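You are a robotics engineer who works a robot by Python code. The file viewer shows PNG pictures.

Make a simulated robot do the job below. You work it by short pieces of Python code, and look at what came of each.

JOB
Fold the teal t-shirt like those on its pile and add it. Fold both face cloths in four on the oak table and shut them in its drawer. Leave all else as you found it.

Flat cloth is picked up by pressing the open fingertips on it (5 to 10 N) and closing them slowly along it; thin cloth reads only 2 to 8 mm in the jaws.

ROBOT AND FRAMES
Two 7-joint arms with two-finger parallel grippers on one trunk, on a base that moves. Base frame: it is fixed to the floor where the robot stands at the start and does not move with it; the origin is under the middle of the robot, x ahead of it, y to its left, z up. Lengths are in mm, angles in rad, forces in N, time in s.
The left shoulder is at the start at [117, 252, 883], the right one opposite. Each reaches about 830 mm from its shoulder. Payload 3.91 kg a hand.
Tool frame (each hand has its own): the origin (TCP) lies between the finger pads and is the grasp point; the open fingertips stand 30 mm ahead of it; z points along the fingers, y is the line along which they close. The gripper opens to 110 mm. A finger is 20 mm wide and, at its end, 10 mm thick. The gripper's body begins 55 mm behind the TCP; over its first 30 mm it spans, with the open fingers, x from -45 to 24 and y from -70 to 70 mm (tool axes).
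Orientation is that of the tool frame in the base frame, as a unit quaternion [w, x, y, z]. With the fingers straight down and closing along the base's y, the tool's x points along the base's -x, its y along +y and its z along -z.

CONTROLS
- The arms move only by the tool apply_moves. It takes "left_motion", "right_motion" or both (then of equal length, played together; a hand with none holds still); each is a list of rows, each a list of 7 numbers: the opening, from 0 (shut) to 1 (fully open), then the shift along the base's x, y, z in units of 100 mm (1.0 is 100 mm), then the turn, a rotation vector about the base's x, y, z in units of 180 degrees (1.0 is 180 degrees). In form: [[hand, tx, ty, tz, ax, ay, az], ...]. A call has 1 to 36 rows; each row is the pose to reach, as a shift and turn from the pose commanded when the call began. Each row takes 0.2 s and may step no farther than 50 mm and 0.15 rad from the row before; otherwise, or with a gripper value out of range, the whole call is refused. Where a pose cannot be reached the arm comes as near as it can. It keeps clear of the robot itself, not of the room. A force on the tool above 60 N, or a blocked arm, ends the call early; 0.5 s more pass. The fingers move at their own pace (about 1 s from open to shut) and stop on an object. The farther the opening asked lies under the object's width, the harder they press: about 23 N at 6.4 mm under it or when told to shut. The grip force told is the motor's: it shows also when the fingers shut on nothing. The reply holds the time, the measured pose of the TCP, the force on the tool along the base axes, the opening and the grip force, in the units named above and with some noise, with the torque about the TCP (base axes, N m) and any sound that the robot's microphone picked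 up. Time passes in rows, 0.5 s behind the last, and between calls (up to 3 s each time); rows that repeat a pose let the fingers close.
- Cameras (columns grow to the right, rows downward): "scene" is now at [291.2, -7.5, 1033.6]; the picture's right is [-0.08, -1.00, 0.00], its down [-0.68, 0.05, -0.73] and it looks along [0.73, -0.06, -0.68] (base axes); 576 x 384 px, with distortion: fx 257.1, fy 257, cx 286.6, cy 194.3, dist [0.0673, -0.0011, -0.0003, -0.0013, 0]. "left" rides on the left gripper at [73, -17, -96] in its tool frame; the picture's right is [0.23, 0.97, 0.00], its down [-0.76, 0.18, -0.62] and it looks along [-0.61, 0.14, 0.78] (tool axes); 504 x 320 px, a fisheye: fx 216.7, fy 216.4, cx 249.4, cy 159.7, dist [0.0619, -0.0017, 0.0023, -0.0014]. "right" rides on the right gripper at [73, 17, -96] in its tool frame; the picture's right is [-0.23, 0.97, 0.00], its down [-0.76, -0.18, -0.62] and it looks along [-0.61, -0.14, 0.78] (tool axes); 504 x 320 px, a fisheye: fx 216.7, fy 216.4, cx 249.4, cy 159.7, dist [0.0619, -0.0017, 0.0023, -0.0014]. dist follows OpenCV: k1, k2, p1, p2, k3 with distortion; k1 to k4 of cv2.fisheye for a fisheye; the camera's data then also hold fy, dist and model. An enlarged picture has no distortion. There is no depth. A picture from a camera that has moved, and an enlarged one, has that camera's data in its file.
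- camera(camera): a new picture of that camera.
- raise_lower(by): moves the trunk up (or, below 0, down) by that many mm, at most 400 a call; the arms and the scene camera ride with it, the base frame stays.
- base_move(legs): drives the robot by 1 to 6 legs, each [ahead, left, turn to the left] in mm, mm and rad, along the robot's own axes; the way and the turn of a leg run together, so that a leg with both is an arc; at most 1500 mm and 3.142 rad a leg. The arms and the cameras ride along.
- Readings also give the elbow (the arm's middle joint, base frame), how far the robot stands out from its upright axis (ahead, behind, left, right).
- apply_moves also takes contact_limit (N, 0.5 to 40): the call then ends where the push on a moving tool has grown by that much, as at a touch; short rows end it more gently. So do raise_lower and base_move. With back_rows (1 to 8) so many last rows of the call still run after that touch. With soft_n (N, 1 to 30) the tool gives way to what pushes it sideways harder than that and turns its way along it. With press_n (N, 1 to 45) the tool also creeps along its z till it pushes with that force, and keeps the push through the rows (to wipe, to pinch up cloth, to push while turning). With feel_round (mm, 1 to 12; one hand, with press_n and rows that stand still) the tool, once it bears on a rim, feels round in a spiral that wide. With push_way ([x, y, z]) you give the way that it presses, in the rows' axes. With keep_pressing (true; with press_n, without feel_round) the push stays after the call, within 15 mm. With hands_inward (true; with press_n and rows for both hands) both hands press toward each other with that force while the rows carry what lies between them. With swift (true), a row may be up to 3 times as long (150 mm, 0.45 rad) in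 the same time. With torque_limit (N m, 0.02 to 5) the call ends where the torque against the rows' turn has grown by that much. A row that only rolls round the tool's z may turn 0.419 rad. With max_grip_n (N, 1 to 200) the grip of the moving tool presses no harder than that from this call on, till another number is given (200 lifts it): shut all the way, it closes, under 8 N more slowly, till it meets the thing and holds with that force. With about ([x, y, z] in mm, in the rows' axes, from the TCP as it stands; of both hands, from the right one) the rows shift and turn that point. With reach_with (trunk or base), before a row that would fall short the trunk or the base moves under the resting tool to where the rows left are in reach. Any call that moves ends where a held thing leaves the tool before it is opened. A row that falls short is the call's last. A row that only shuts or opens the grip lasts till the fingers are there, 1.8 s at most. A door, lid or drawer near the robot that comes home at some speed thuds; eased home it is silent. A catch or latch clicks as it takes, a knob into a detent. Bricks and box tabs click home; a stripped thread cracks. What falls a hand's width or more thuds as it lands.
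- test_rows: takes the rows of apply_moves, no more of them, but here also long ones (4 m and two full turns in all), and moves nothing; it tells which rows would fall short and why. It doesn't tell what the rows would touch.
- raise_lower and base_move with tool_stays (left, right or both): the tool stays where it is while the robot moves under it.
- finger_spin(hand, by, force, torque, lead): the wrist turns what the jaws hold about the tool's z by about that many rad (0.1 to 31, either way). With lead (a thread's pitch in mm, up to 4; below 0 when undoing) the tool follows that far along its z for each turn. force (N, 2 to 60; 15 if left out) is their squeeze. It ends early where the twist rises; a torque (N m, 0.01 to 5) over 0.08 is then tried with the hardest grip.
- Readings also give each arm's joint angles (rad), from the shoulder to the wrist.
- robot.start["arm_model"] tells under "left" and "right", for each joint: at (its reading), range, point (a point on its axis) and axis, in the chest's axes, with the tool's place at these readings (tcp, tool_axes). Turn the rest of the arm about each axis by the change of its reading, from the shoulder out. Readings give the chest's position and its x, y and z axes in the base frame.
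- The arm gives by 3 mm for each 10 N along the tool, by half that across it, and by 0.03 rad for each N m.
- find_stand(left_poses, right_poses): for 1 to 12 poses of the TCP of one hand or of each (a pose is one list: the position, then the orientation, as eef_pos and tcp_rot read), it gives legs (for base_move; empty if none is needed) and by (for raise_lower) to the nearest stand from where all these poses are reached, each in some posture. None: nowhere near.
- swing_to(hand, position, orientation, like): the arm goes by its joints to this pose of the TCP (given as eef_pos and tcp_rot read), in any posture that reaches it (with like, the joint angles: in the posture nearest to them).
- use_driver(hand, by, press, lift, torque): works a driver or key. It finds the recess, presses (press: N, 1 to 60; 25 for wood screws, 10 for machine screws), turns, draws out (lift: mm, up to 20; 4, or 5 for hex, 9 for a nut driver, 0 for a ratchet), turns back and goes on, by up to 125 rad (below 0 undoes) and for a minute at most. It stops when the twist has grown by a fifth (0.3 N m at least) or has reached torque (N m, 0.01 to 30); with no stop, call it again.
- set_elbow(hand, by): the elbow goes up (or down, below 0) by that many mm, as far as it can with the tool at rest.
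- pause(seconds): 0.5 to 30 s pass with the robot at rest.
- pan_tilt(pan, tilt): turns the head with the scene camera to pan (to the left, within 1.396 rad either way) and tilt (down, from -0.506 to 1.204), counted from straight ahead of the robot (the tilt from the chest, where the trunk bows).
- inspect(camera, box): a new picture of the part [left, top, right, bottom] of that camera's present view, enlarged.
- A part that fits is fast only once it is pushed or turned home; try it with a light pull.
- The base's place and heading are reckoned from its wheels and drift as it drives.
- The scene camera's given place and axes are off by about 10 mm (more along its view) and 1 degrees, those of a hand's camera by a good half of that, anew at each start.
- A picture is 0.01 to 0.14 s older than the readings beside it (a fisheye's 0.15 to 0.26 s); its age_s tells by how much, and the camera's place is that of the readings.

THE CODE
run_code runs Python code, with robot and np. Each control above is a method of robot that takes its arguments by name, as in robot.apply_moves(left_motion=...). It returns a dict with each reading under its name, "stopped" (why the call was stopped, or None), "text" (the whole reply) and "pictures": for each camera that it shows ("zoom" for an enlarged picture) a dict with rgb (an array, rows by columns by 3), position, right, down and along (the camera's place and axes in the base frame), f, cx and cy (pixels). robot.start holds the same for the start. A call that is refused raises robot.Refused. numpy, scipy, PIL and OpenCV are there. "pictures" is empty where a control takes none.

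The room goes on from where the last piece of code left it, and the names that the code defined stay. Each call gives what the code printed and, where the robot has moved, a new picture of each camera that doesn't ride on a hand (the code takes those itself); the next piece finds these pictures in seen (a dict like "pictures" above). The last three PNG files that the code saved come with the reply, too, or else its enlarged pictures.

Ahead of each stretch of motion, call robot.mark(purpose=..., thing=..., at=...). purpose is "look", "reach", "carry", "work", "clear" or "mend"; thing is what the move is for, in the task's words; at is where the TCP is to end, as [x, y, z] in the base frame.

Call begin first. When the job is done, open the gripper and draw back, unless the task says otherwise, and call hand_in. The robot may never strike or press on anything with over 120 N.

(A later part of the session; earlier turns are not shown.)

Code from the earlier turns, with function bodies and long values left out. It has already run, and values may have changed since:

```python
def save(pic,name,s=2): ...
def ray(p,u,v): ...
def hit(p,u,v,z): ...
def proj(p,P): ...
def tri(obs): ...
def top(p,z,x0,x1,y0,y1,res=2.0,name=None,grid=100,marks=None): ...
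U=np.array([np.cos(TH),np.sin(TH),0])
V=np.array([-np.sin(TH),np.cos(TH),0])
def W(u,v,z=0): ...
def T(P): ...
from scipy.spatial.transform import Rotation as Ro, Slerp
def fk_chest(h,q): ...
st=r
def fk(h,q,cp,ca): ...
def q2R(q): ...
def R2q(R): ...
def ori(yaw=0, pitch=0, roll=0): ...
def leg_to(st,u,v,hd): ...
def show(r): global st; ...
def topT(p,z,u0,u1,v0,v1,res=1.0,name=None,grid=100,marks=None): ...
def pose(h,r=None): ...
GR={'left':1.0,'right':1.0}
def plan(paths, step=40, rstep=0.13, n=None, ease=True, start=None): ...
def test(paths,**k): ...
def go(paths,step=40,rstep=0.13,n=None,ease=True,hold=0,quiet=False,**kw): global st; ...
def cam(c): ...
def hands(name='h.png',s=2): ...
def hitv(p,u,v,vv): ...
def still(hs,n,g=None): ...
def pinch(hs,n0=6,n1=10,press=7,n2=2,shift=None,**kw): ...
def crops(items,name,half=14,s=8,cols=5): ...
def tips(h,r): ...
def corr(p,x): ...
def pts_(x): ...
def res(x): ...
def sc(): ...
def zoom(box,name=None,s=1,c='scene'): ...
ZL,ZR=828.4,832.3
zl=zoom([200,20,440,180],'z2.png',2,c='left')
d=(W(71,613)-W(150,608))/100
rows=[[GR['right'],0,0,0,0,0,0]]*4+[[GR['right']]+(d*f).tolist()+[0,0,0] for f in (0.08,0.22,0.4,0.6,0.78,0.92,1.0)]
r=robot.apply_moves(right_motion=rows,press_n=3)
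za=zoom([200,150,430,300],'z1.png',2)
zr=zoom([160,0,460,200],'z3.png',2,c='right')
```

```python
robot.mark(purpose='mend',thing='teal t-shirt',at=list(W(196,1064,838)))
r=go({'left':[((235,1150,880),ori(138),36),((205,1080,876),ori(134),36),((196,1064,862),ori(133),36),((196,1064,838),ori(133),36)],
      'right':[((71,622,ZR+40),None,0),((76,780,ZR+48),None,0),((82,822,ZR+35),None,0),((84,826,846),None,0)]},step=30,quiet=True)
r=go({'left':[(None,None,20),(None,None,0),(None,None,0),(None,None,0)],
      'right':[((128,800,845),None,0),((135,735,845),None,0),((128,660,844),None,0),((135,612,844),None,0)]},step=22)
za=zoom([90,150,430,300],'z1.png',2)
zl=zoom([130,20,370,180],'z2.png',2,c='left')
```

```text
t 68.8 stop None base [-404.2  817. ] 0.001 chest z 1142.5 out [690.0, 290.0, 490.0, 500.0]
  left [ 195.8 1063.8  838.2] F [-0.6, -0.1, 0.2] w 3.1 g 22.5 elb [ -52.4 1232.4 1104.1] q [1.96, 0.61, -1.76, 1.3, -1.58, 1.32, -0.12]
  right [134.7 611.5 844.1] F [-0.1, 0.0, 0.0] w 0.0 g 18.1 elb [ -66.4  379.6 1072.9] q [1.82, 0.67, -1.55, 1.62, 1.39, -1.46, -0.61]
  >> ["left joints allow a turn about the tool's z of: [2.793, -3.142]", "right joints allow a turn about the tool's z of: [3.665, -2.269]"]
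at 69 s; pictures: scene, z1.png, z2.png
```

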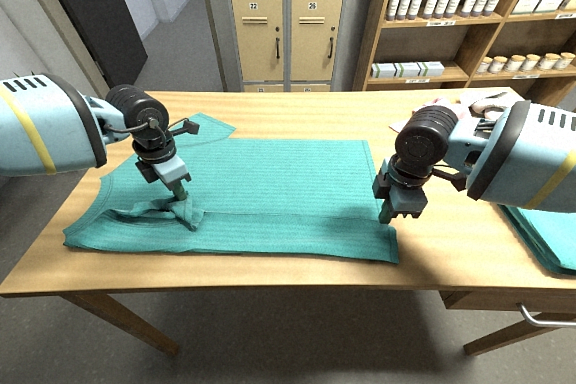

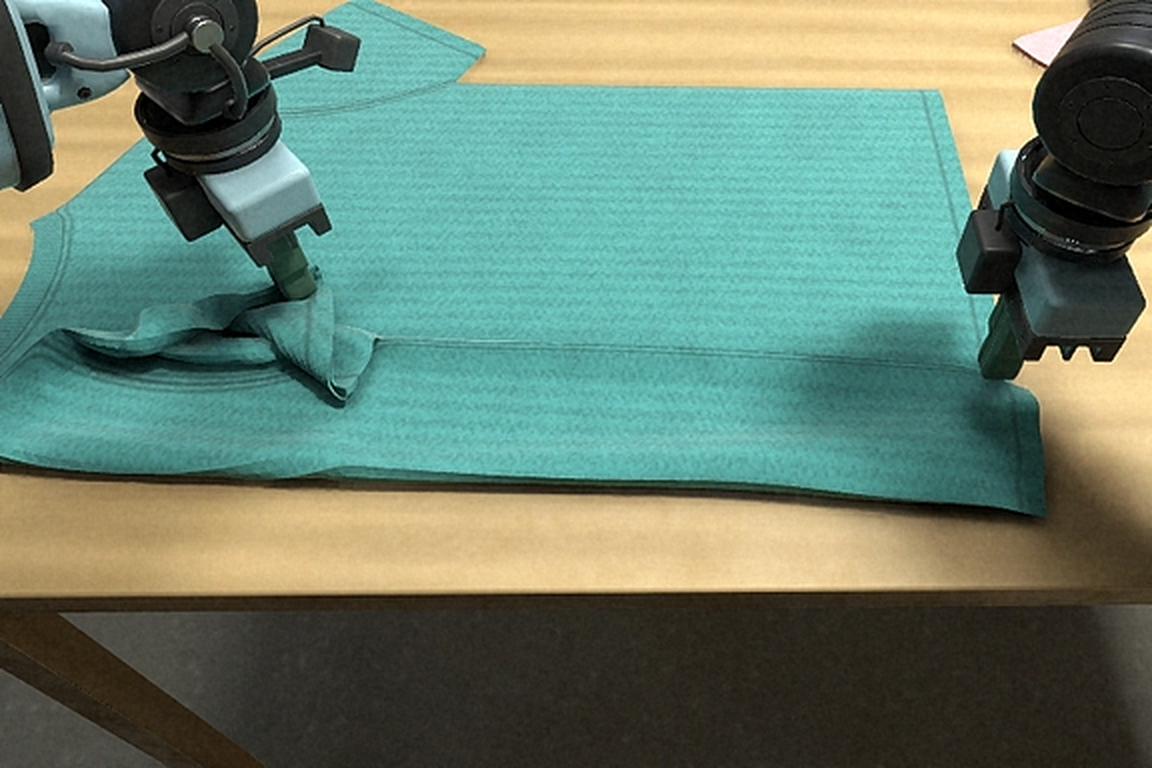

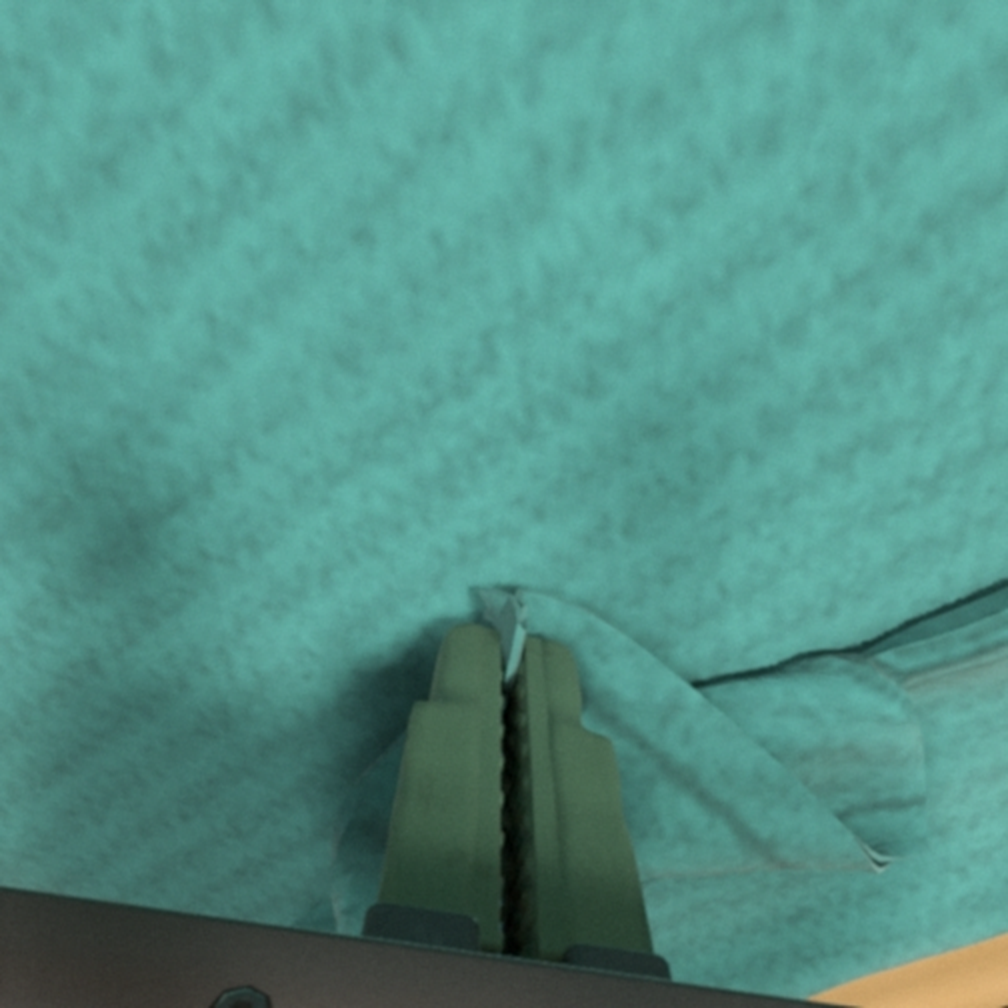

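```python
r=go({'left':[((205,1070,866),ori(131),0),((240,1088,870),ori(126),0),((256,1096,850),ori(122),0)],
      'right':[((142,610,870),None,0),((160,610,895),ori(75),14),((175,610,905),ori(60),32)]},step=16)
za=zoom([70,130,250,270],'z1.png',2)
topT(sc(),806,-100,700,400,1400,1.0,'t.png');
```

```text
t 70.9 stop None base [-404.2  817. ] 0.001 chest z 1142.8 out [740.0, 290.0, 440.0, 490.0]
  left [ 256.  1096.4  849.7] F [-0.8, 0.0, -0.1] w 3.1 g 23.3 elb [ -31.9 1189.3 1099.1] q [1.95, 0.46, -1.72, 0.87, -1.52, 1.38, -0.61]
  right [175.5 610.2 905.7] F [-0.1, -0.3, 0.1] w 31.9 g 0.0 elb [ -48.8  399.7 1099. ] q [1.92, 0.6, -1.48, 1.45, 1.47, -1.57, -0.2]
  >> ["left joints allow a turn about the tool's z of: [2.269, -3.491]", "right joints allow a turn about the tool's z of: [3.142, -2.793]"]
at 71 s; pictures: scene, z1.png, t.png
```

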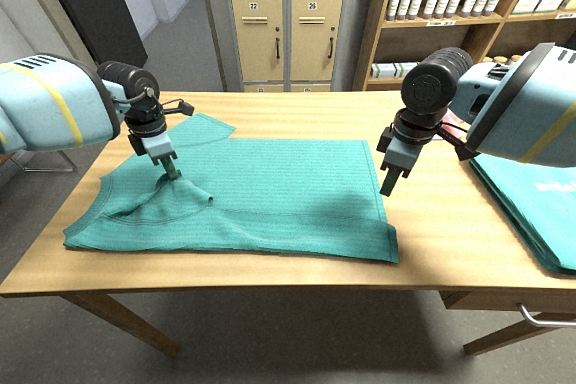

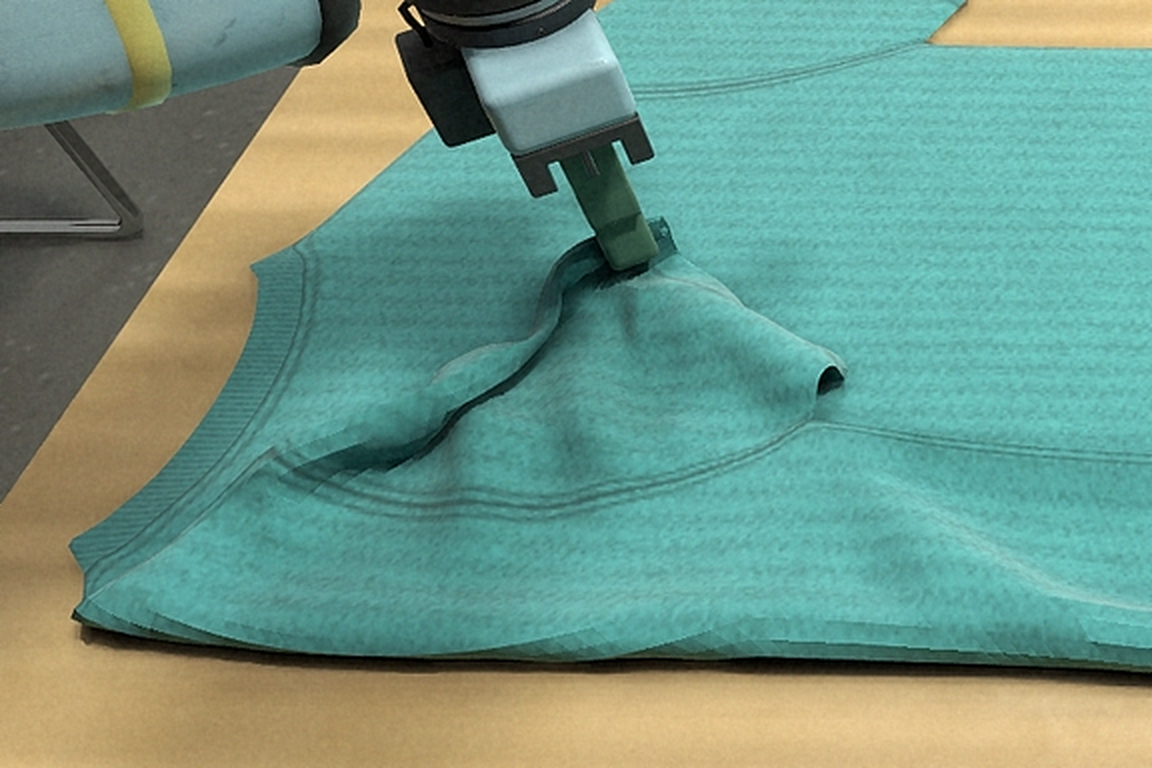

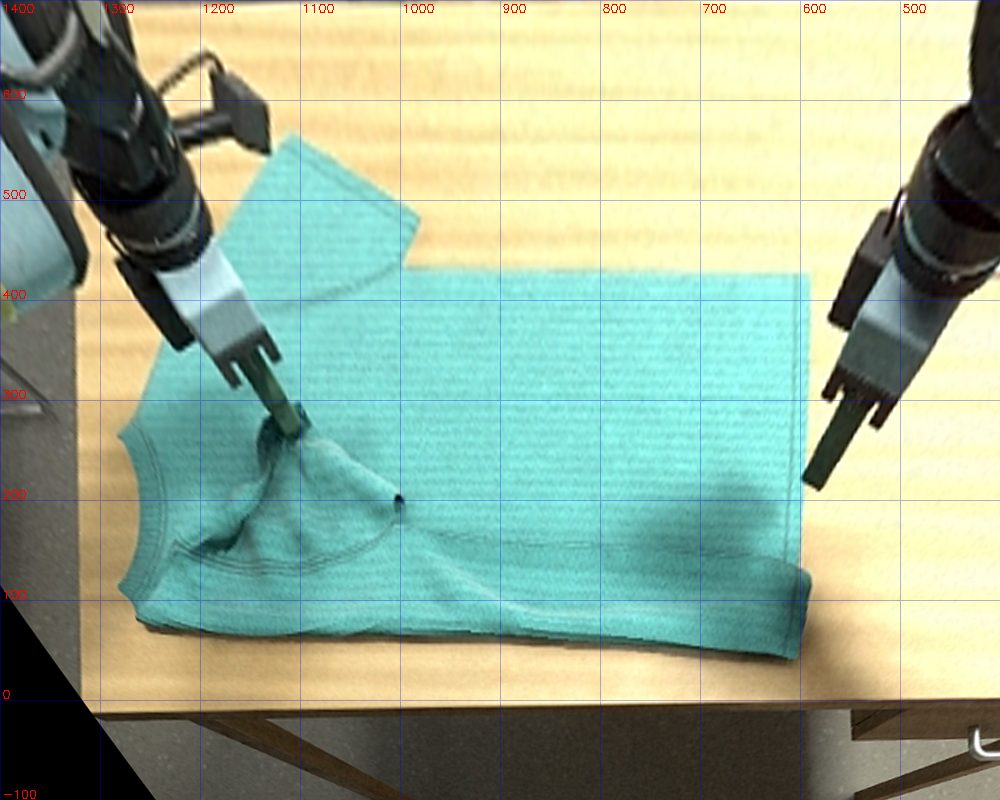

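```python
def tipp(u,v,z,R):  # TCP (table coords) for a fingertip place
    d=R[:,2];return (u-30*d@U,v-30*d@V,z-30*d[2])
def testposes(seq,du=0,dv=0):
    o={}
    for h,wp in seq.items():
        p0,R0=pose(h);o[h+'_motion']=[[0.3]+((W(p[0]-du,p[1]-dv,p[2])-p0)/100).tolist()+(Ro.from_matrix(R@R0.T).as_rotvec()/np.pi).tolist() for p,R,*_ in wp]
    print(robot.test_rows(**o)['text'])
for du,pi in ((190,22),(190,30),(220,20)):
  testposes({'left':[((200,1097,900),ori(60)),(tipp(545-60,1097,860,ori(0,pi)),ori(0,pi)),(tipp(545,1097,800,ori(0,pi)),ori(0,pi)),(tipp(340,1097,960,ori(0,35)),ori(0,35)),(tipp(163,1090,815,ori(0,45)),ori(0,45))],
   'right':[((200,617,900),ori(30)),(tipp(380,617,860,ori(0,0)),ori(0,0)),(tipp(413,617,800,ori(0,0)),ori(0,0)),(tipp(320,617,870,ori(0,35)),ori(0,35)),(tipp(243,617,815,ori(0,65)),ori(0,65))]},du)
```

```text
left hand would fall short: row 5 (row 5: joint 4 at its end (1 is at the shoulder); short by 87.0 mm and 0.07 rad; the last pose is in reach with the trunk moved by 50.0 mm; with reach_with the robot looks for a place from which the rows are in reach)
left hand would fall short: row 5 (row 5: joint 4 at its end (1 is at the shoulder); short by 87.0 mm and 0.07 rad; the last pose is in reach with the trunk moved by 50.0 mm; with reach_with the robot looks for a place from which the rows are in reach)
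left hand would fall short: row 5 (row 5: joint 4 at its end (1 is at the shoulder); short by 134.0 mm and 0.122 rad; the last pose is in reach with the trunk moved by 50.0 mm; with reach_with the robot looks for a place from which the rows are in reach)
at 71 s; pictures: scene
```

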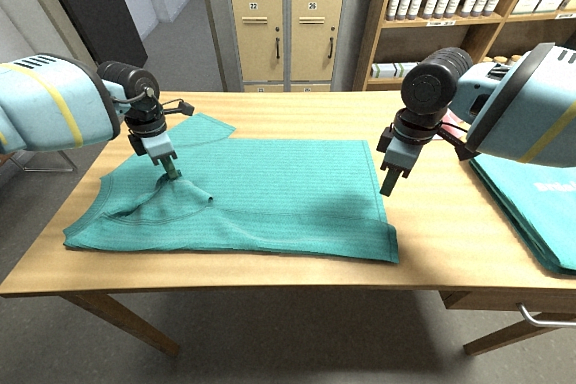

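```python
robot.mark(purpose='clear',thing='teal t-shirt',at=list(W(290,1100,930)))
r=go({'left':[((256,1096,846),None,30)]},n=1,ease=False,quiet=True)
P={'left':[((258,1098,885),ori(112),30),((285,1100,925),ori(50,15),28),((300,1102,925),ori(0,25),26)],
   'right':[((180,611,905),ori(50),32),((195,614,905),ori(20),34),((205,617,900),ori(0),34)]}
test(P);r=go(P)
sA=sc();topT(sA,804,-100,700,400,1400,1.0,'t0.png');
robot.mark(purpose='reach',thing='teal t-shirt',at=list(W(500,1102,925)))
r=robot.base_move(legs=[leg_to(st,-204,830,0)]);show(r)
r=robot.pan_tilt(pan=0,tilt=1.05);st=r
l,r_=hands()
topT(sc(),803,-100,700,400,1400,1.0,'t.png');
```

```text
rows 21
every row is in reach
t 76.6 stop None base [-404.2  817. ] 0.001 chest z 1143.1 out [730.0, 290.0, 490.0, 460.0]
  left [ 300.8 1101.5  924.1] F [-0.4, 0.5, 0.6] w 27.1 g 0.0 elb [ -53.6 1237.2 1136.1] q [2.07, 0.62, -1.74, 1.19, -1.75, 1.07, -2.5]
  right [205.1 617.9 899.9] F [-0.2, -0.2, -0.1] w 35.0 g 0.0 elb [ -37.   425.5 1091.1] q [1.89, 0.51, -1.44, 1.28, 1.43, -1.58, 0.77]
  >> ["left joints allow a turn about the tool's z of: [0.524, -5.585]", "right joints allow a turn about the tool's z of: [2.269, -3.665]"]
t 78.5 stop None base [-202.   829.6] 0.004 chest z 1143.1 out [730.0, 290.0, 500.0, 460.0]
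  left [ 504.7 1114.7  924.3] F [-0.4, 0.5, -0.1] w 27.1 g 0.0 elb [ 149.5 1250.8 1135.8] q [2.07, 0.62, -1.74, 1.19, -1.75, 1.07, -2.5]
  right [409.3 630.2 899.2] F [0.1, 0.1, 0.1] w 35.0 g 0.1 elb [ 166.3  437.8 1091. ] q [1.89, 0.52, -1.44, 1.29, 1.43, -1.58, 0.77]
at 80 s; pictures: scene, t0.png, h.png, t.png
```

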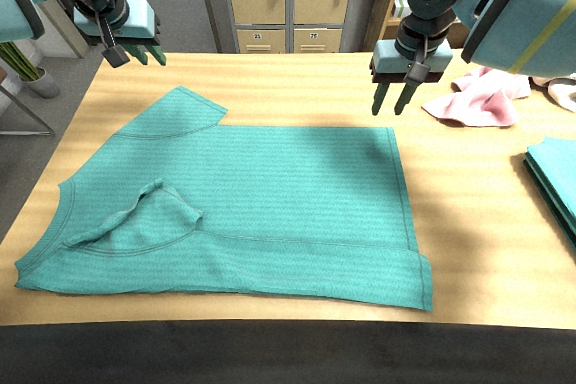

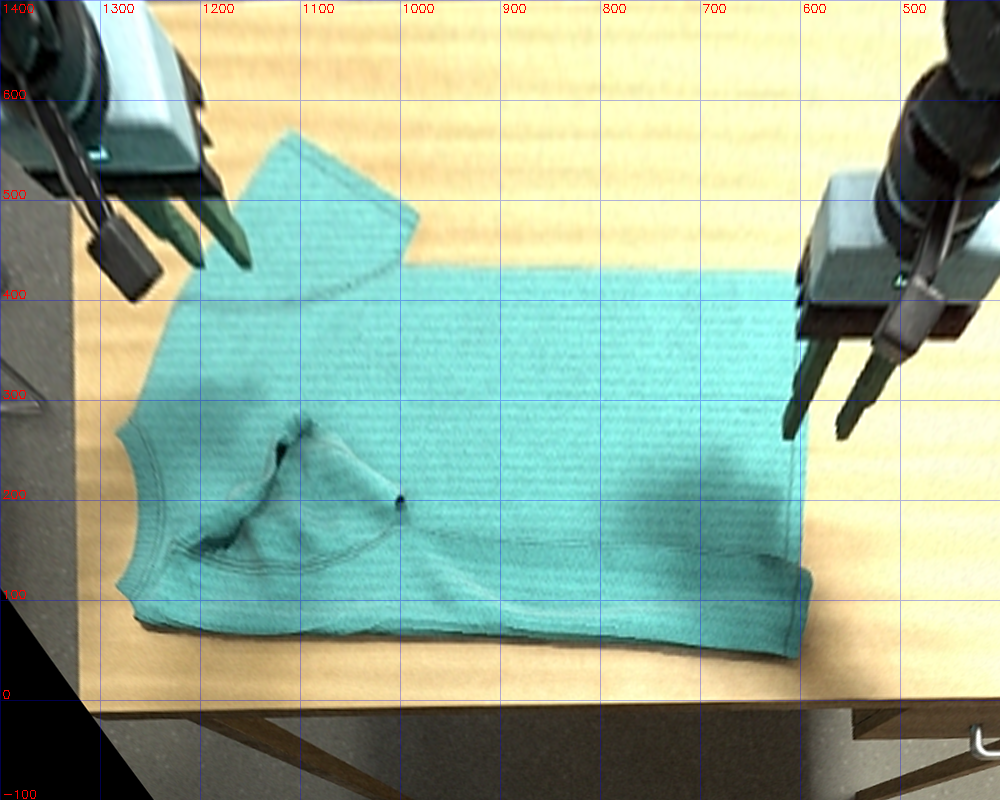

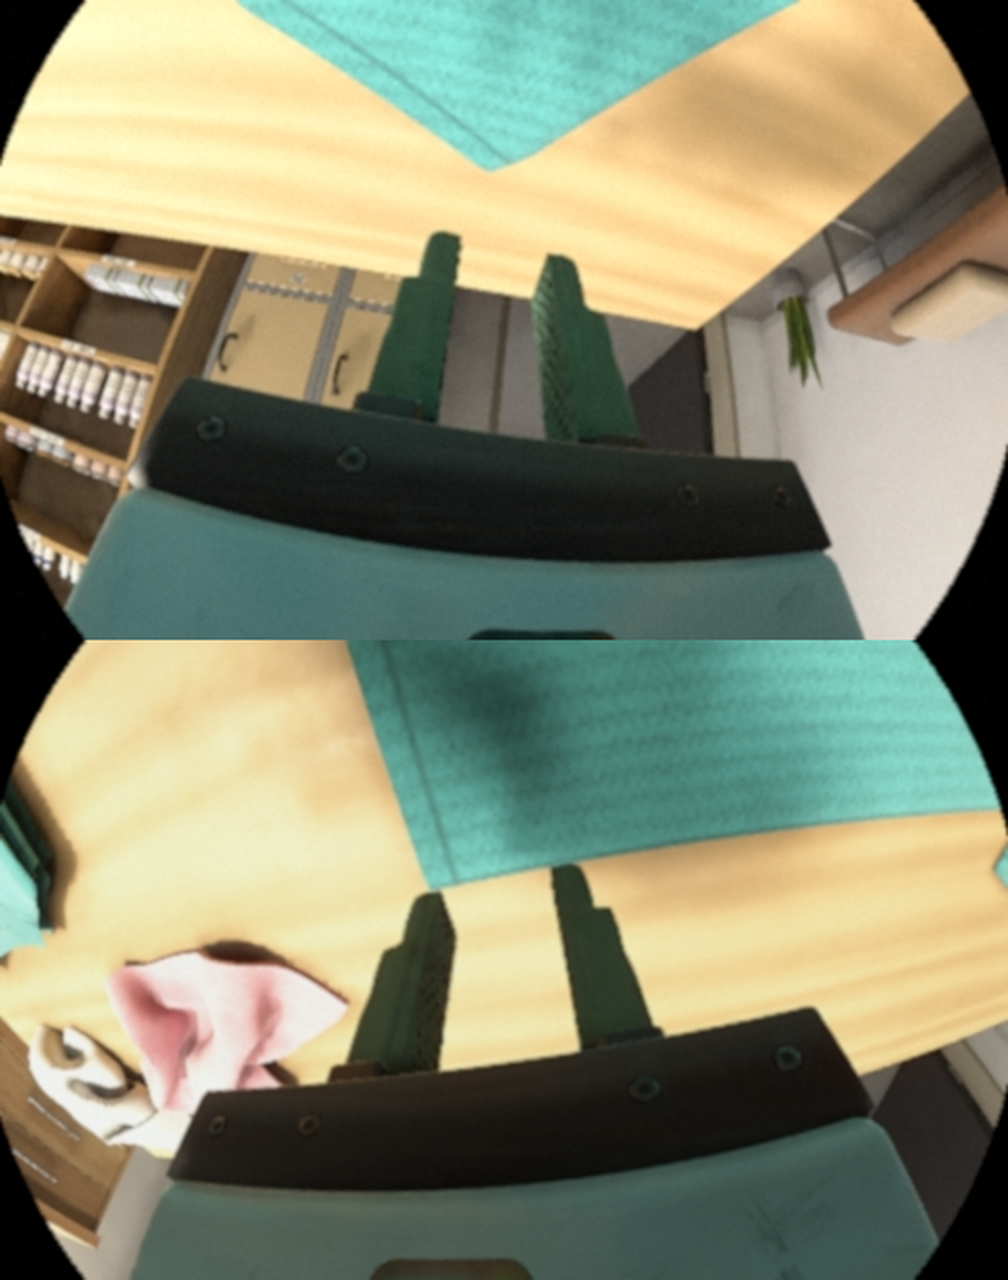

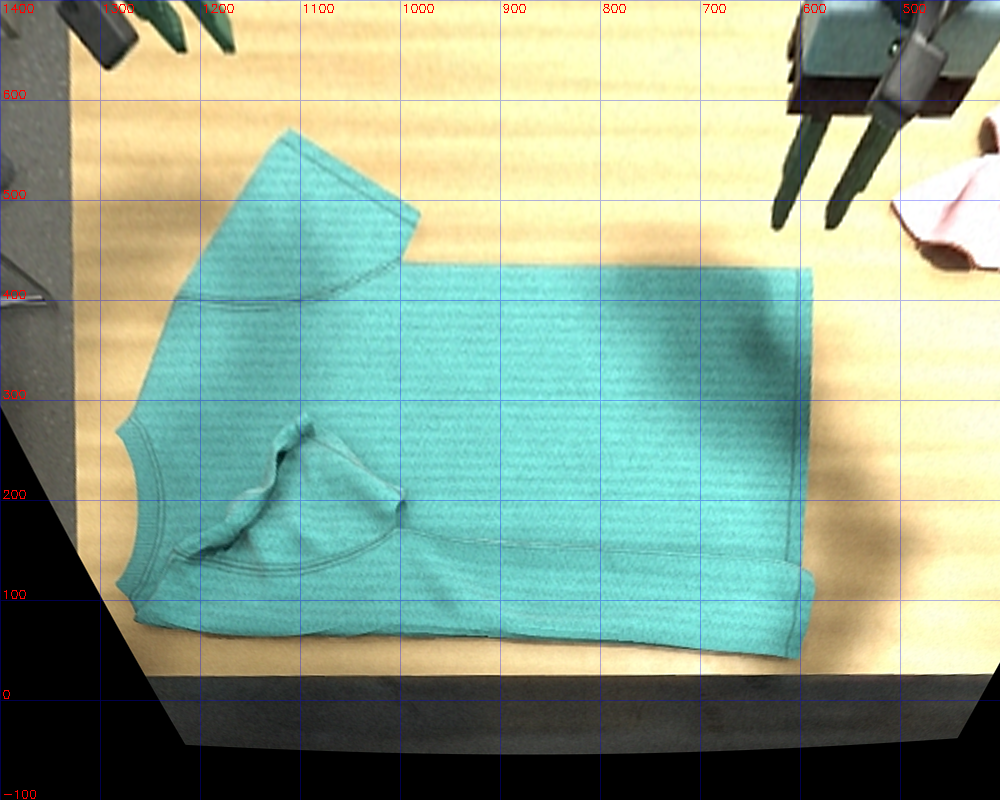

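```python
pt=T(hit(l,245.5,85,802));pc=T(hit(r_,214.5,124.5,802));print(pt,pc)
RL=ori(0,25);RR=ori(0,0)
P={'left':[(tipp(pt[0]-32,pt[1]-4,835,RL),RL,26),(tipp(pt[0]-22,pt[1]-4,807,RL),RL,26)],
   'right':[((pc[0]-14,pc[1]+28,865),RR,34),((pc[0]-14,pc[1]+27,837),RR,34)]}
test(P,step=28)
robot.mark(purpose='reach',thing='teal t-shirt',at=list(W(*P['left'][-1][0])))
r=go(P,step=28)
l,r_=hands()
```

```text
[ 568.3 1112.   802. ] [434.9 587.8 802. ]
rows 5
every row is in reach
t 81.1 stop None base [-201.5  829.6] 0.004 chest z 1143.2 out [760.0, 290.0, 440.0, 460.0]
  left [ 533.7 1107.9  833.3] F [-0.2, 0.8, -0.2] w 27.1 g 0.1 elb [ 170.3 1202.5 1083. ] q [1.89, 0.46, -1.73, 0.88, -1.74, 0.92, -2.62]
  right [421.4 615.1 837.5] F [-0.3, -0.3, 0.6] w 35.0 g 0.0 elb [ 164.6  445.7 1061. ] q [1.79, 0.49, -1.46, 1.17, 1.37, -1.48, 0.68]
  >> ["left joints allow a turn about the tool's z of: [0.349, -5.76]", "right joints allow a turn about the tool's z of: [2.269, -3.665]"]
at 81 s; pictures: scene, h.png
```

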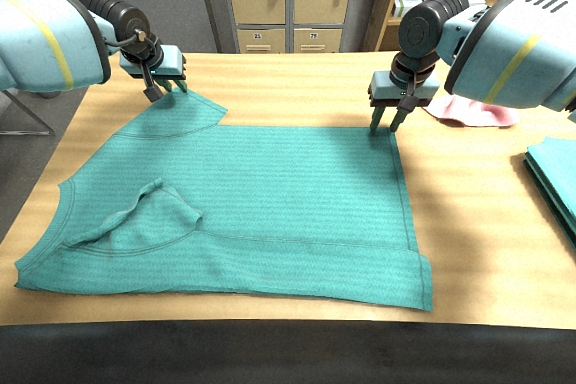

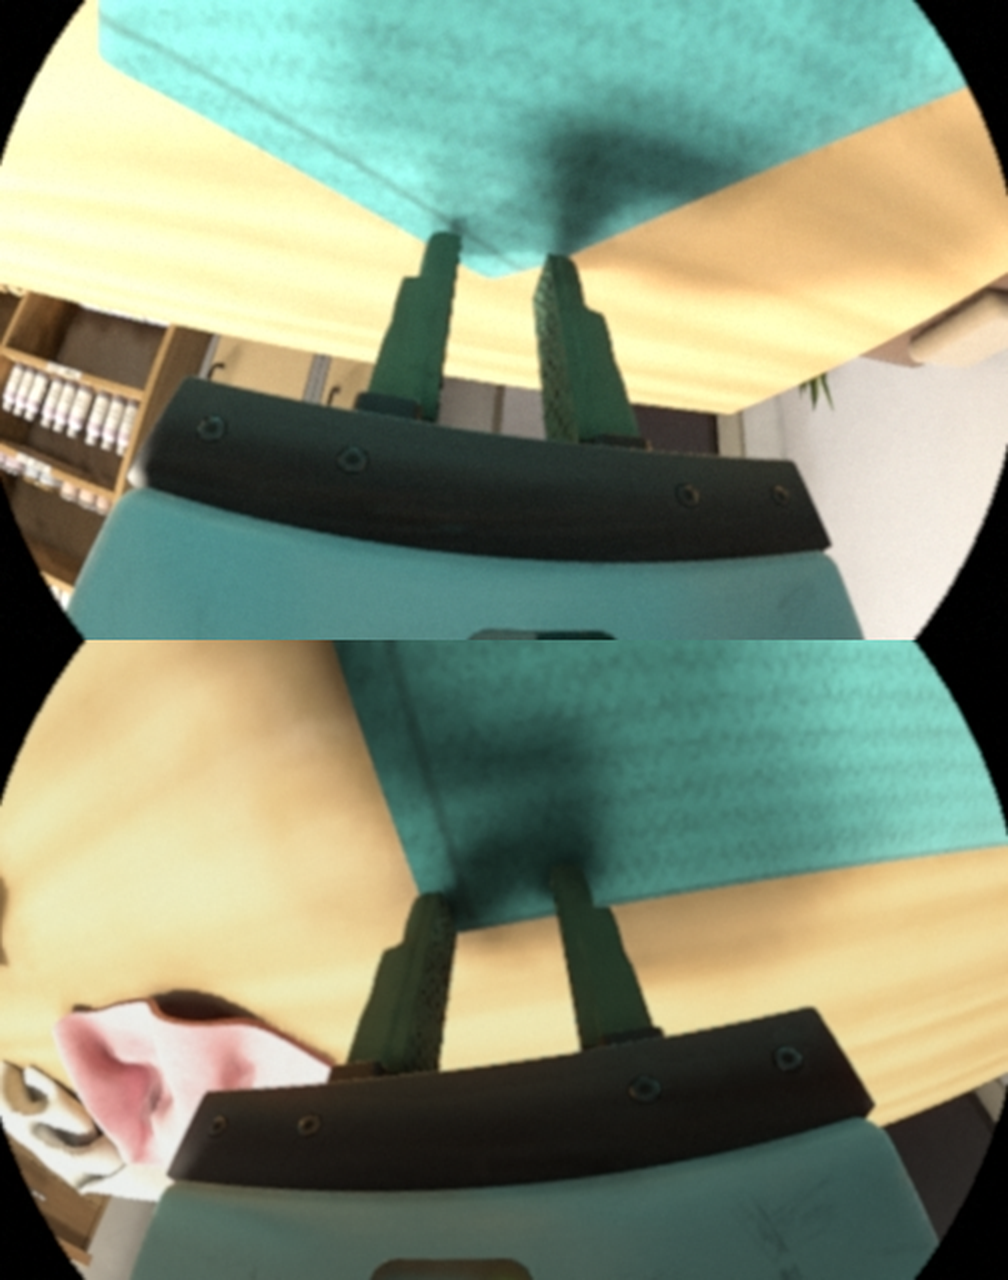

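```python
def pinch(hs,n0=7,n1=5,press=7,n2=1,pre=None,shift=None,**kw):
    o={}
    for h in hs:
        g0=GR[h]
        p=np.zeros(3) if not pre or h not in pre else (pre[h][0]*U+pre[h][1]*V)/100
        rows=[[g0]+p.tolist()+[0,0,0]]*n0
        sh=np.zeros(3) if not shift or h not in shift else (shift[h][0]*U+shift[h][1]*V)/100
        for i in range(1,n1+1): rows.append([g0*(1-i/n1)]+(p+sh*i/n1).tolist()+[0,0,0])
        rows+=[rows[-1]]*n2;o[h+'_motion']=rows;GR[h]=0.
    r=robot.apply_moves(**o,press_n=press,**kw);show(r);return r
robot.mark(purpose='work',thing='teal t-shirt',at=list(W(527,1107,828)))
r=pinch(['left','right'],pre={'left':(-9,-1)})
l,r_=hands()
topT(sc(),803,-100,700,400,1400,1.0,'t.png');
```

```text
t 90.2 stop None base [-201.5  829.6] 0.004 chest z 1143.3 out [760.0, 290.0, 440.0, 450.0]
  left [ 530.5 1106.4  827. ] F [-1.8, 1.6, 6.8] w 2.9 g 22.6 elb [ 169.1 1203.1 1080. ] q [1.88, 0.46, -1.74, 0.89, -1.76, 0.91, -2.61]
  right [420.6 615.5 832.3] F [0.0, -0.1, 6.9] w 5.9 g 3.4 elb [ 164.   447.6 1058.1] q [1.78, 0.48, -1.46, 1.16, 1.36, -1.47, 0.68]
  >> ["left joints allow a turn about the tool's z of: [0.349, -5.76]", "right joints allow a turn about the tool's z of: [2.269, -3.665]"]
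at 90 s; pictures: scene, h.png, t.png
```

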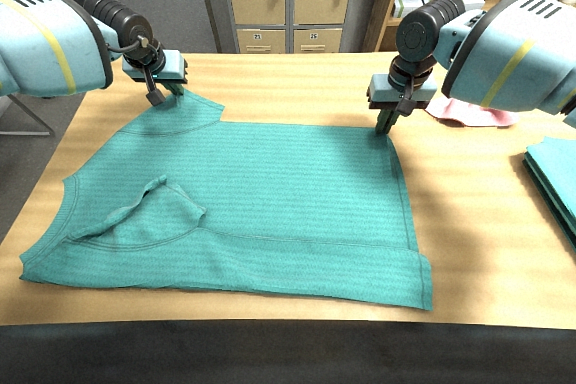

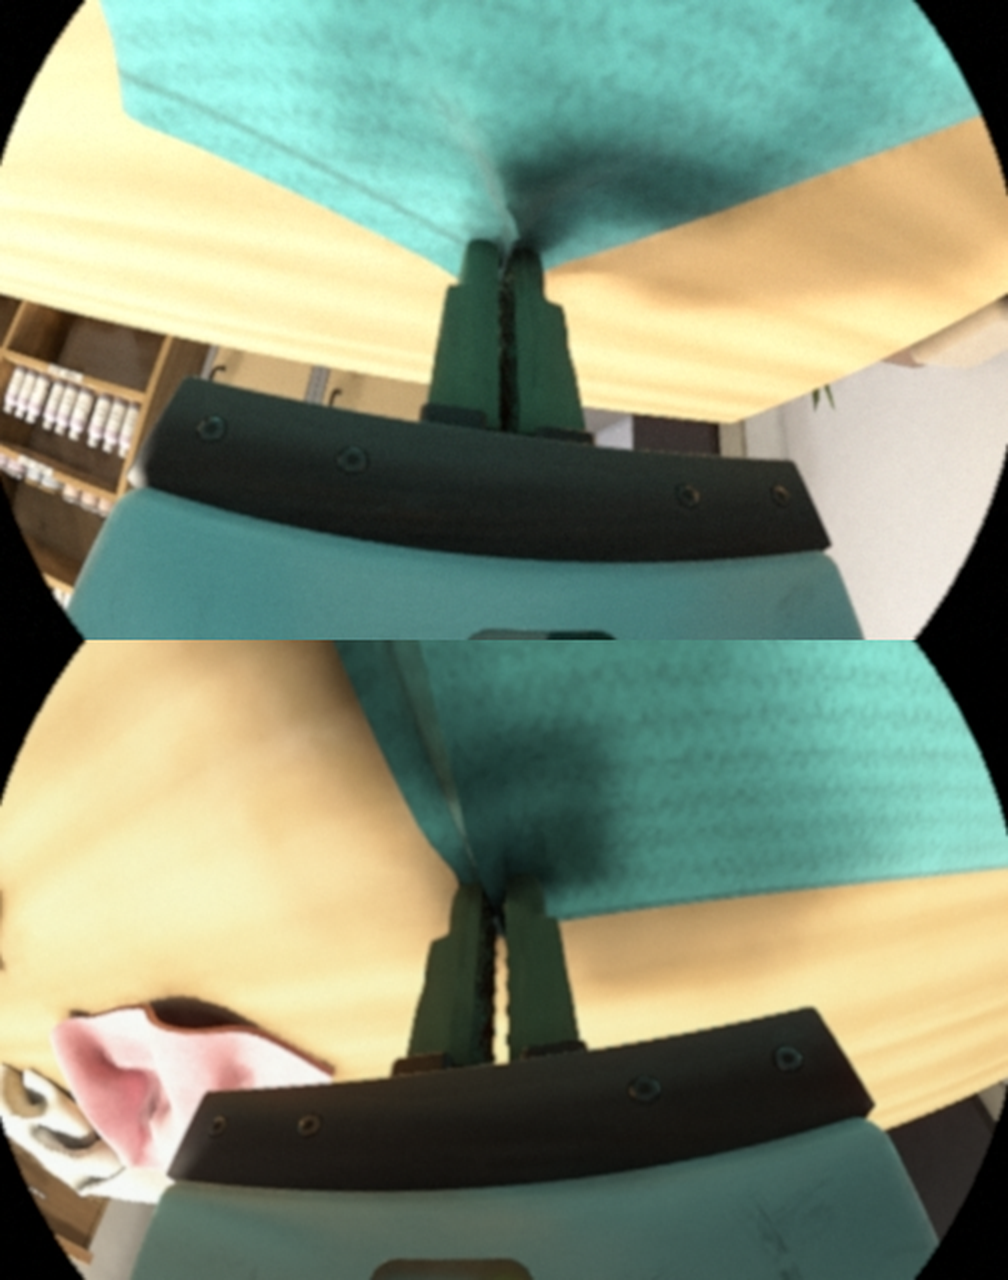

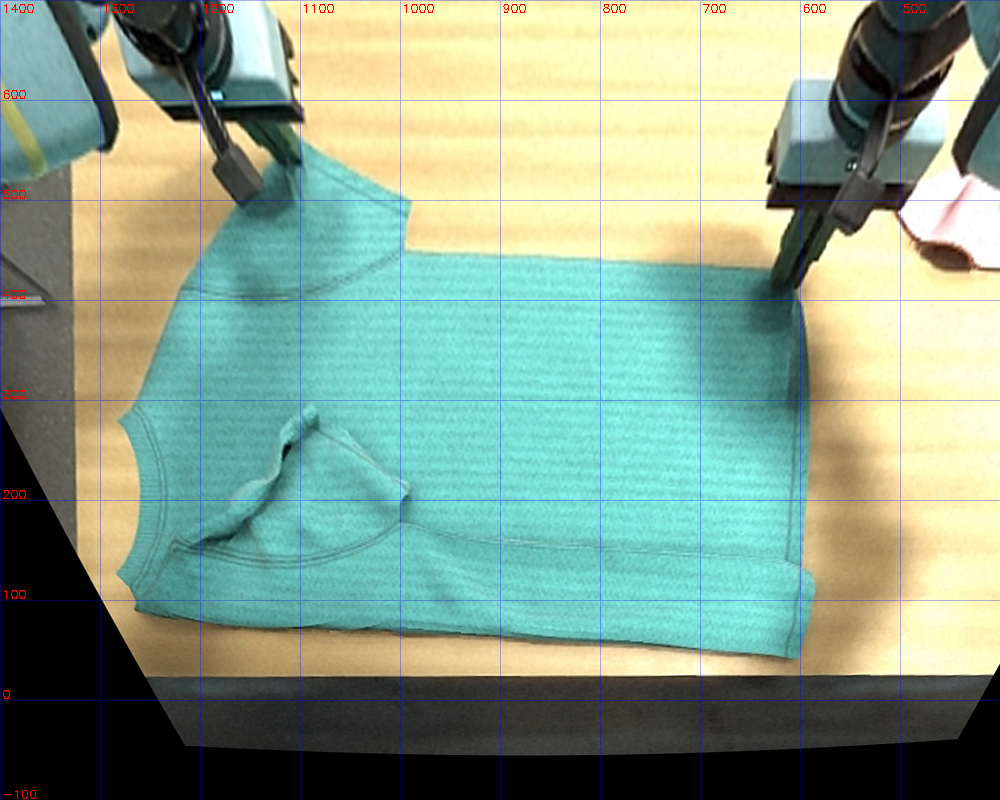

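```python
Lp=[];Rp=[]
for th in (25,55,90,125,155,180):
    a=np.radians(th);f=th/180
    RL=ori(0,25-10*f);RR=ori(0,60*f)
    Lp.append((tipp(365+175*np.cos(a),1106+7*f,800+28*f+125*np.sin(a),RL),RL,0))
    Rp.append((tipp(337+84*np.cos(a),616+8*f,802+18*f+55*np.sin(a),RR),RR,0))
P={'left':Lp,'right':Rp}
test(P,step=26,rstep=0.11)
robot.mark(purpose='work',thing='teal t-shirt',at=list(W(*Lp[-1][0])))
r=go(P,step=26,rstep=0.11)
l,r_=hands()
topT(sc(),806,-100,700,400,1400,1.0,'t.png');
```

```text
rows 22
every row is in reach
t 95.0 stop None base [-201.5  829.6] 0.004 chest z 1142.9 out [460.0, 290.0, 620.0, 570.0]
  left [ 181.2 1114.   851.4] F [-0.1, 0.1, 0.6] w 2.6 g 23.0 elb [   3.6 1382.5 1116.1] q [1.99, 1.22, -1.9, 2.4, -2.13, 1.25, -1.84]
  right [227.3 623.7 832.4] F [0.7, 0.9, 5.4] w 5.7 g 2.7 elb [ 36.3 322.5 995.9] q [1.39, 0.95, -1.72, 2.4, -0.25, -1.47, 1.7]
  >> ["left joints allow a turn about the tool's z of: [1.222, -4.887]", "right joints allow a turn about the tool's z of: [2.793, -5.236]"]
at 95 s; pictures: scene, h.png, t.png
```

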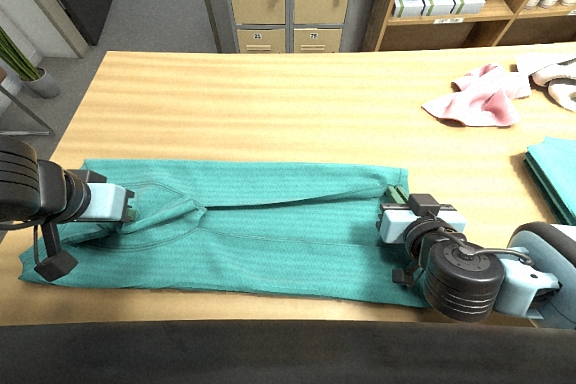

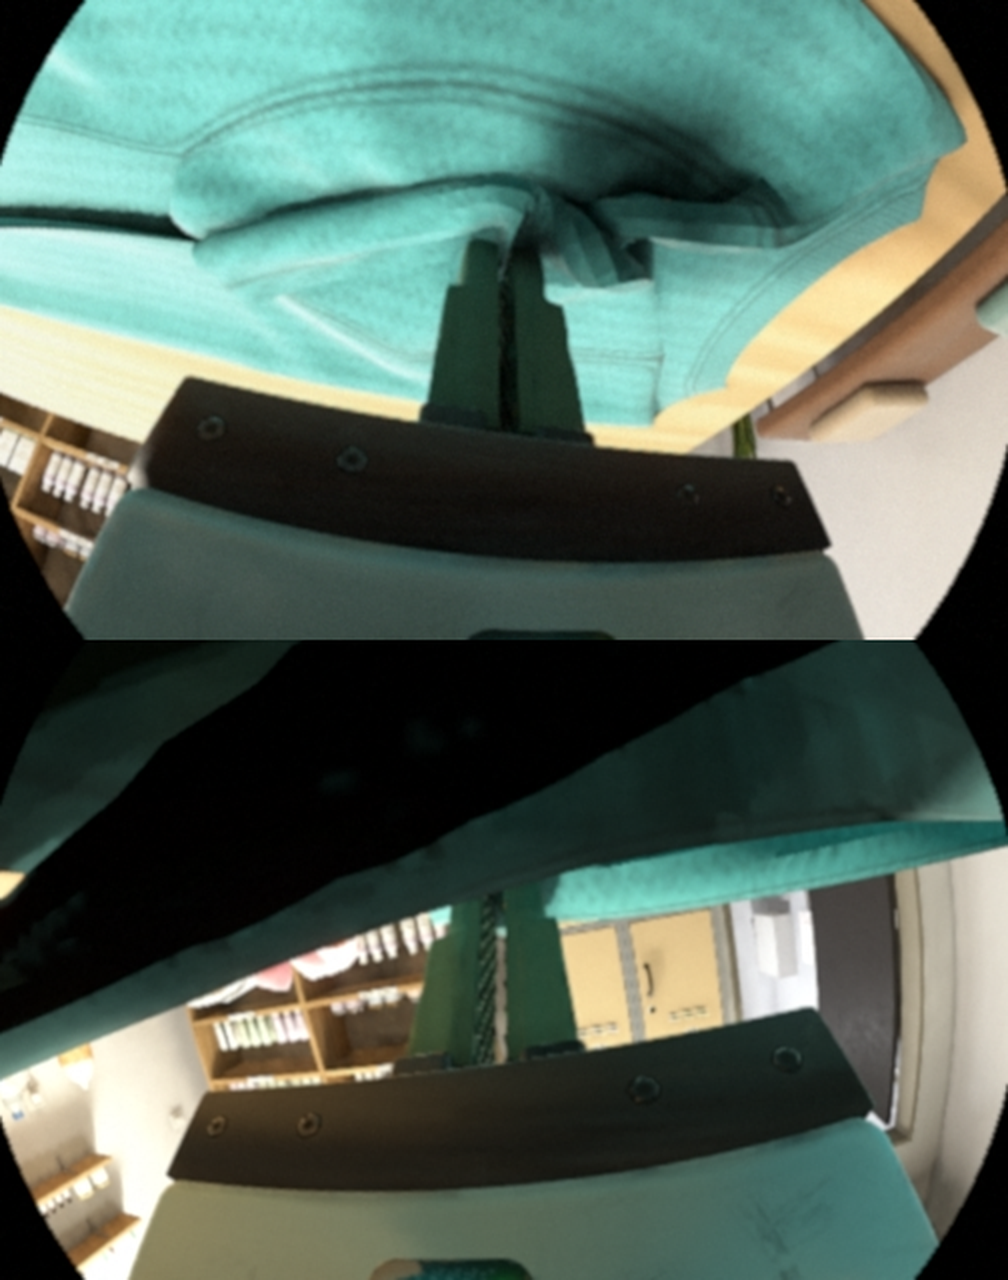

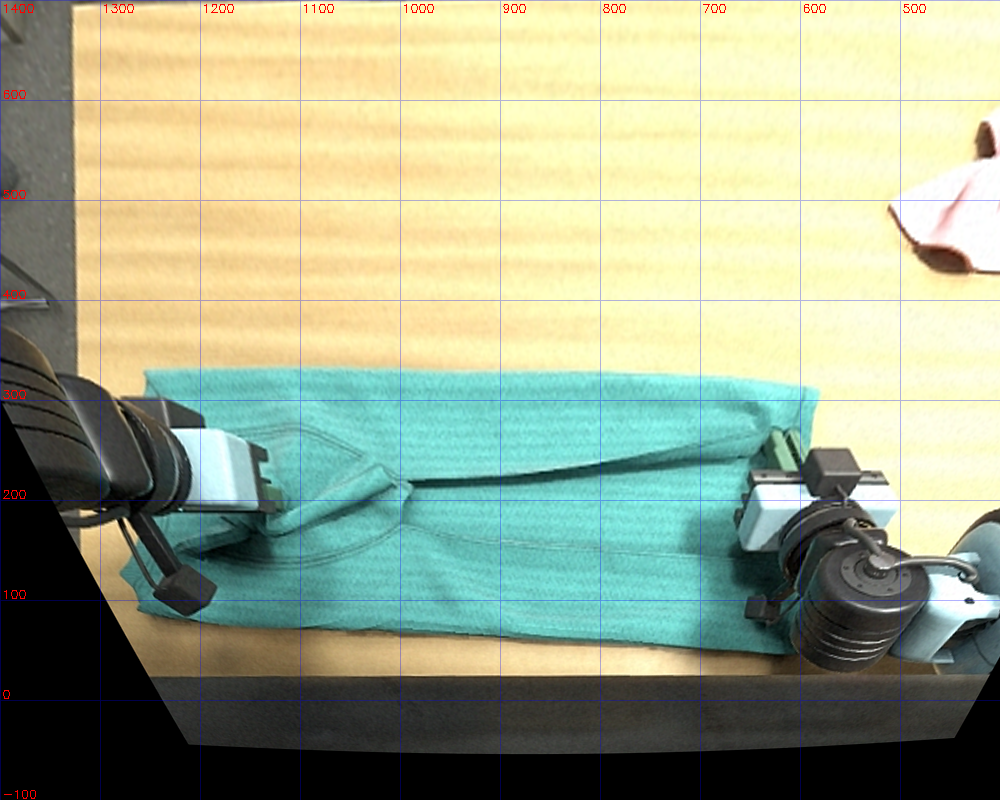

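```python
robot.mark(purpose='clear',thing='teal t-shirt',at=list(W(190,1114,930)))
R1=ori(0,50);R2=ori(0,35);R3=ori(0,10)
r=go({'left':[((181,1114,850),None,24)],'right':[(tipp(251,624,821,R1),R1,28)]},n=2,ease=False,quiet=True)
r=go({'left':[((178,1114,885),None,24),((200,1114,945),ori(10,5),24)],'right':[(tipp(232,622,838,R2),R2,28),(tipp(225,600,885,R3),R3,28)]},step=30)
za=zoom([10,130,440,320],'z1.png',2)
topT(sc(),808,-100,700,400,1400,1.0,'t.png');
```

```text
t 98.1 stop None base [-201.6  829.6] 0.004 chest z 1143.3 out [460.0, 290.0, 610.0, 580.0]
  left [ 200.5 1113.6  944.5] F [-0.2, 0.2, 0.1] w 23.8 g 0.0 elb [  20.6 1373.5 1154.1] q [2.2, 1.16, -1.76, 2.28, -1.62, 1.47, -1.86]
  right [220.3 600.3 915.1] F [-0.2, 0.2, -0.5] w 27.7 g 0.1 elb [  69.9  315.8 1088.9] q [1.8, 0.98, -1.41, 2.27, 1.28, -1.58, 1.27]
  >> ["left joints allow a turn about the tool's z of: [1.047, -4.712]", "right joints allow a turn about the tool's z of: [1.745, -4.363]"]
at 98 s; pictures: scene, z1.png, t.png
```

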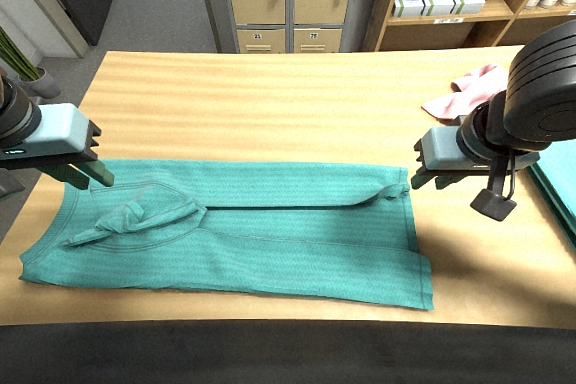

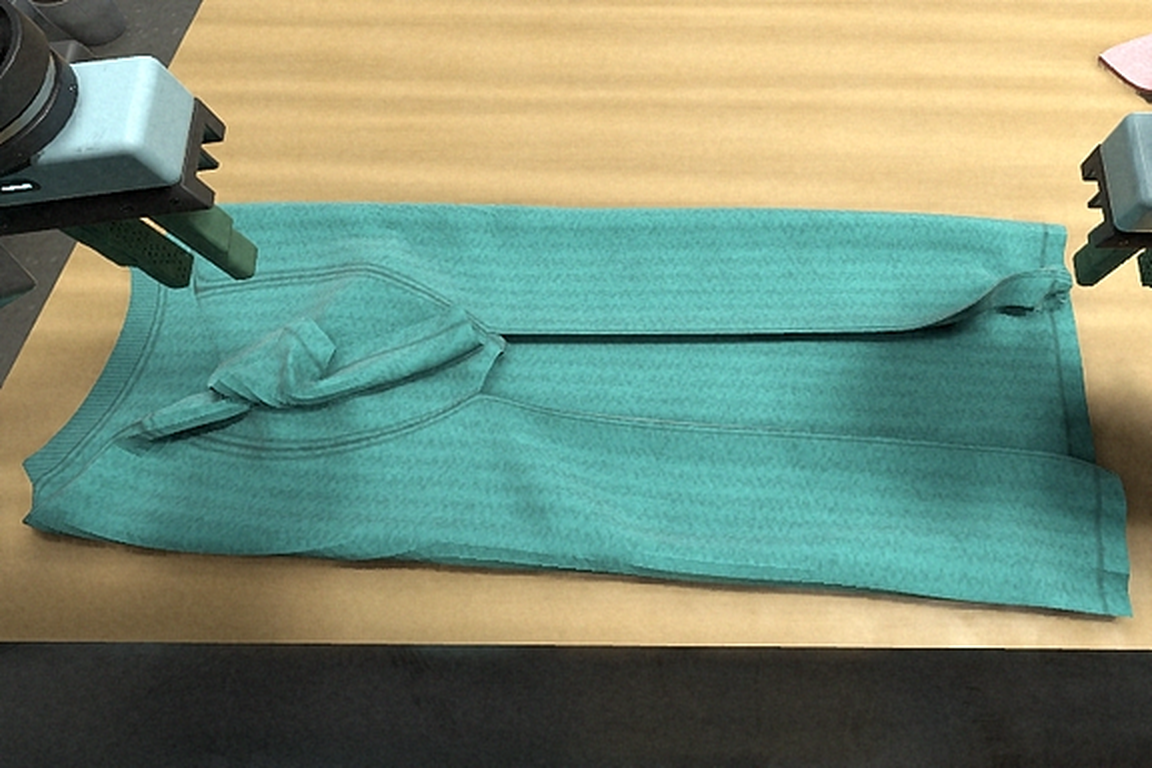

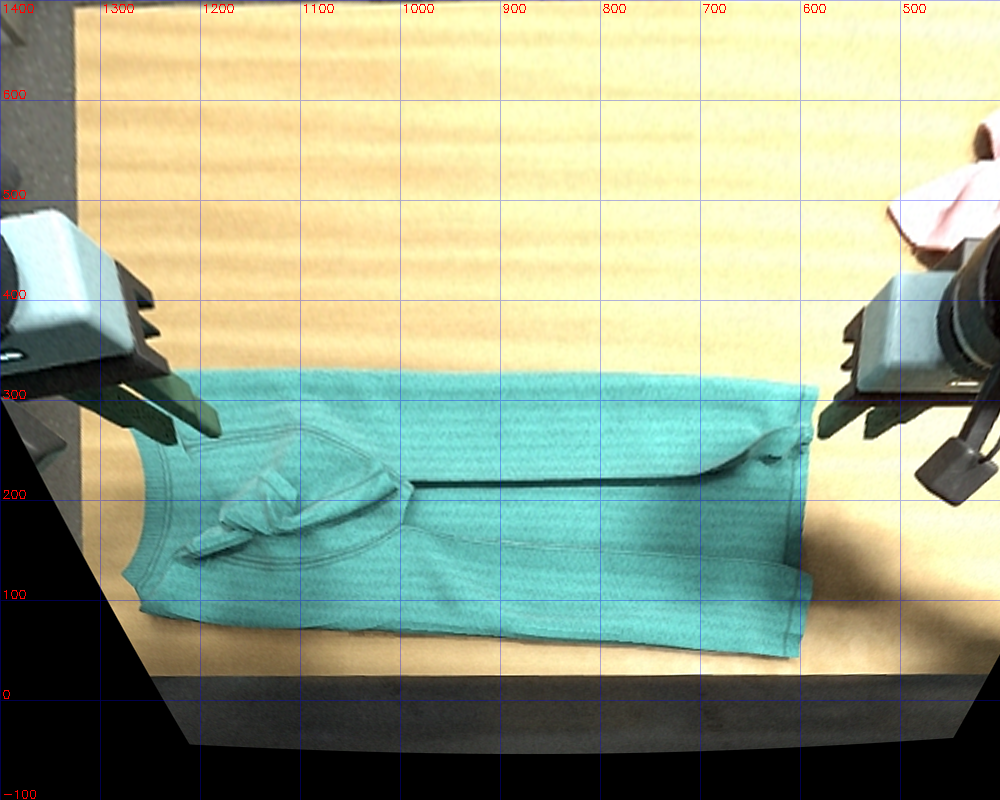

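```python
za=zoom([70,170,220,270],'z1.png',2)
zl=zoom([150,0,370,150],'z2.png',2,c='left')
zr=zoom([130,0,370,150],'z3.png',2,c='right')
```

```text
at 98 s; pictures: z1.png, z2.png, z3.png
```

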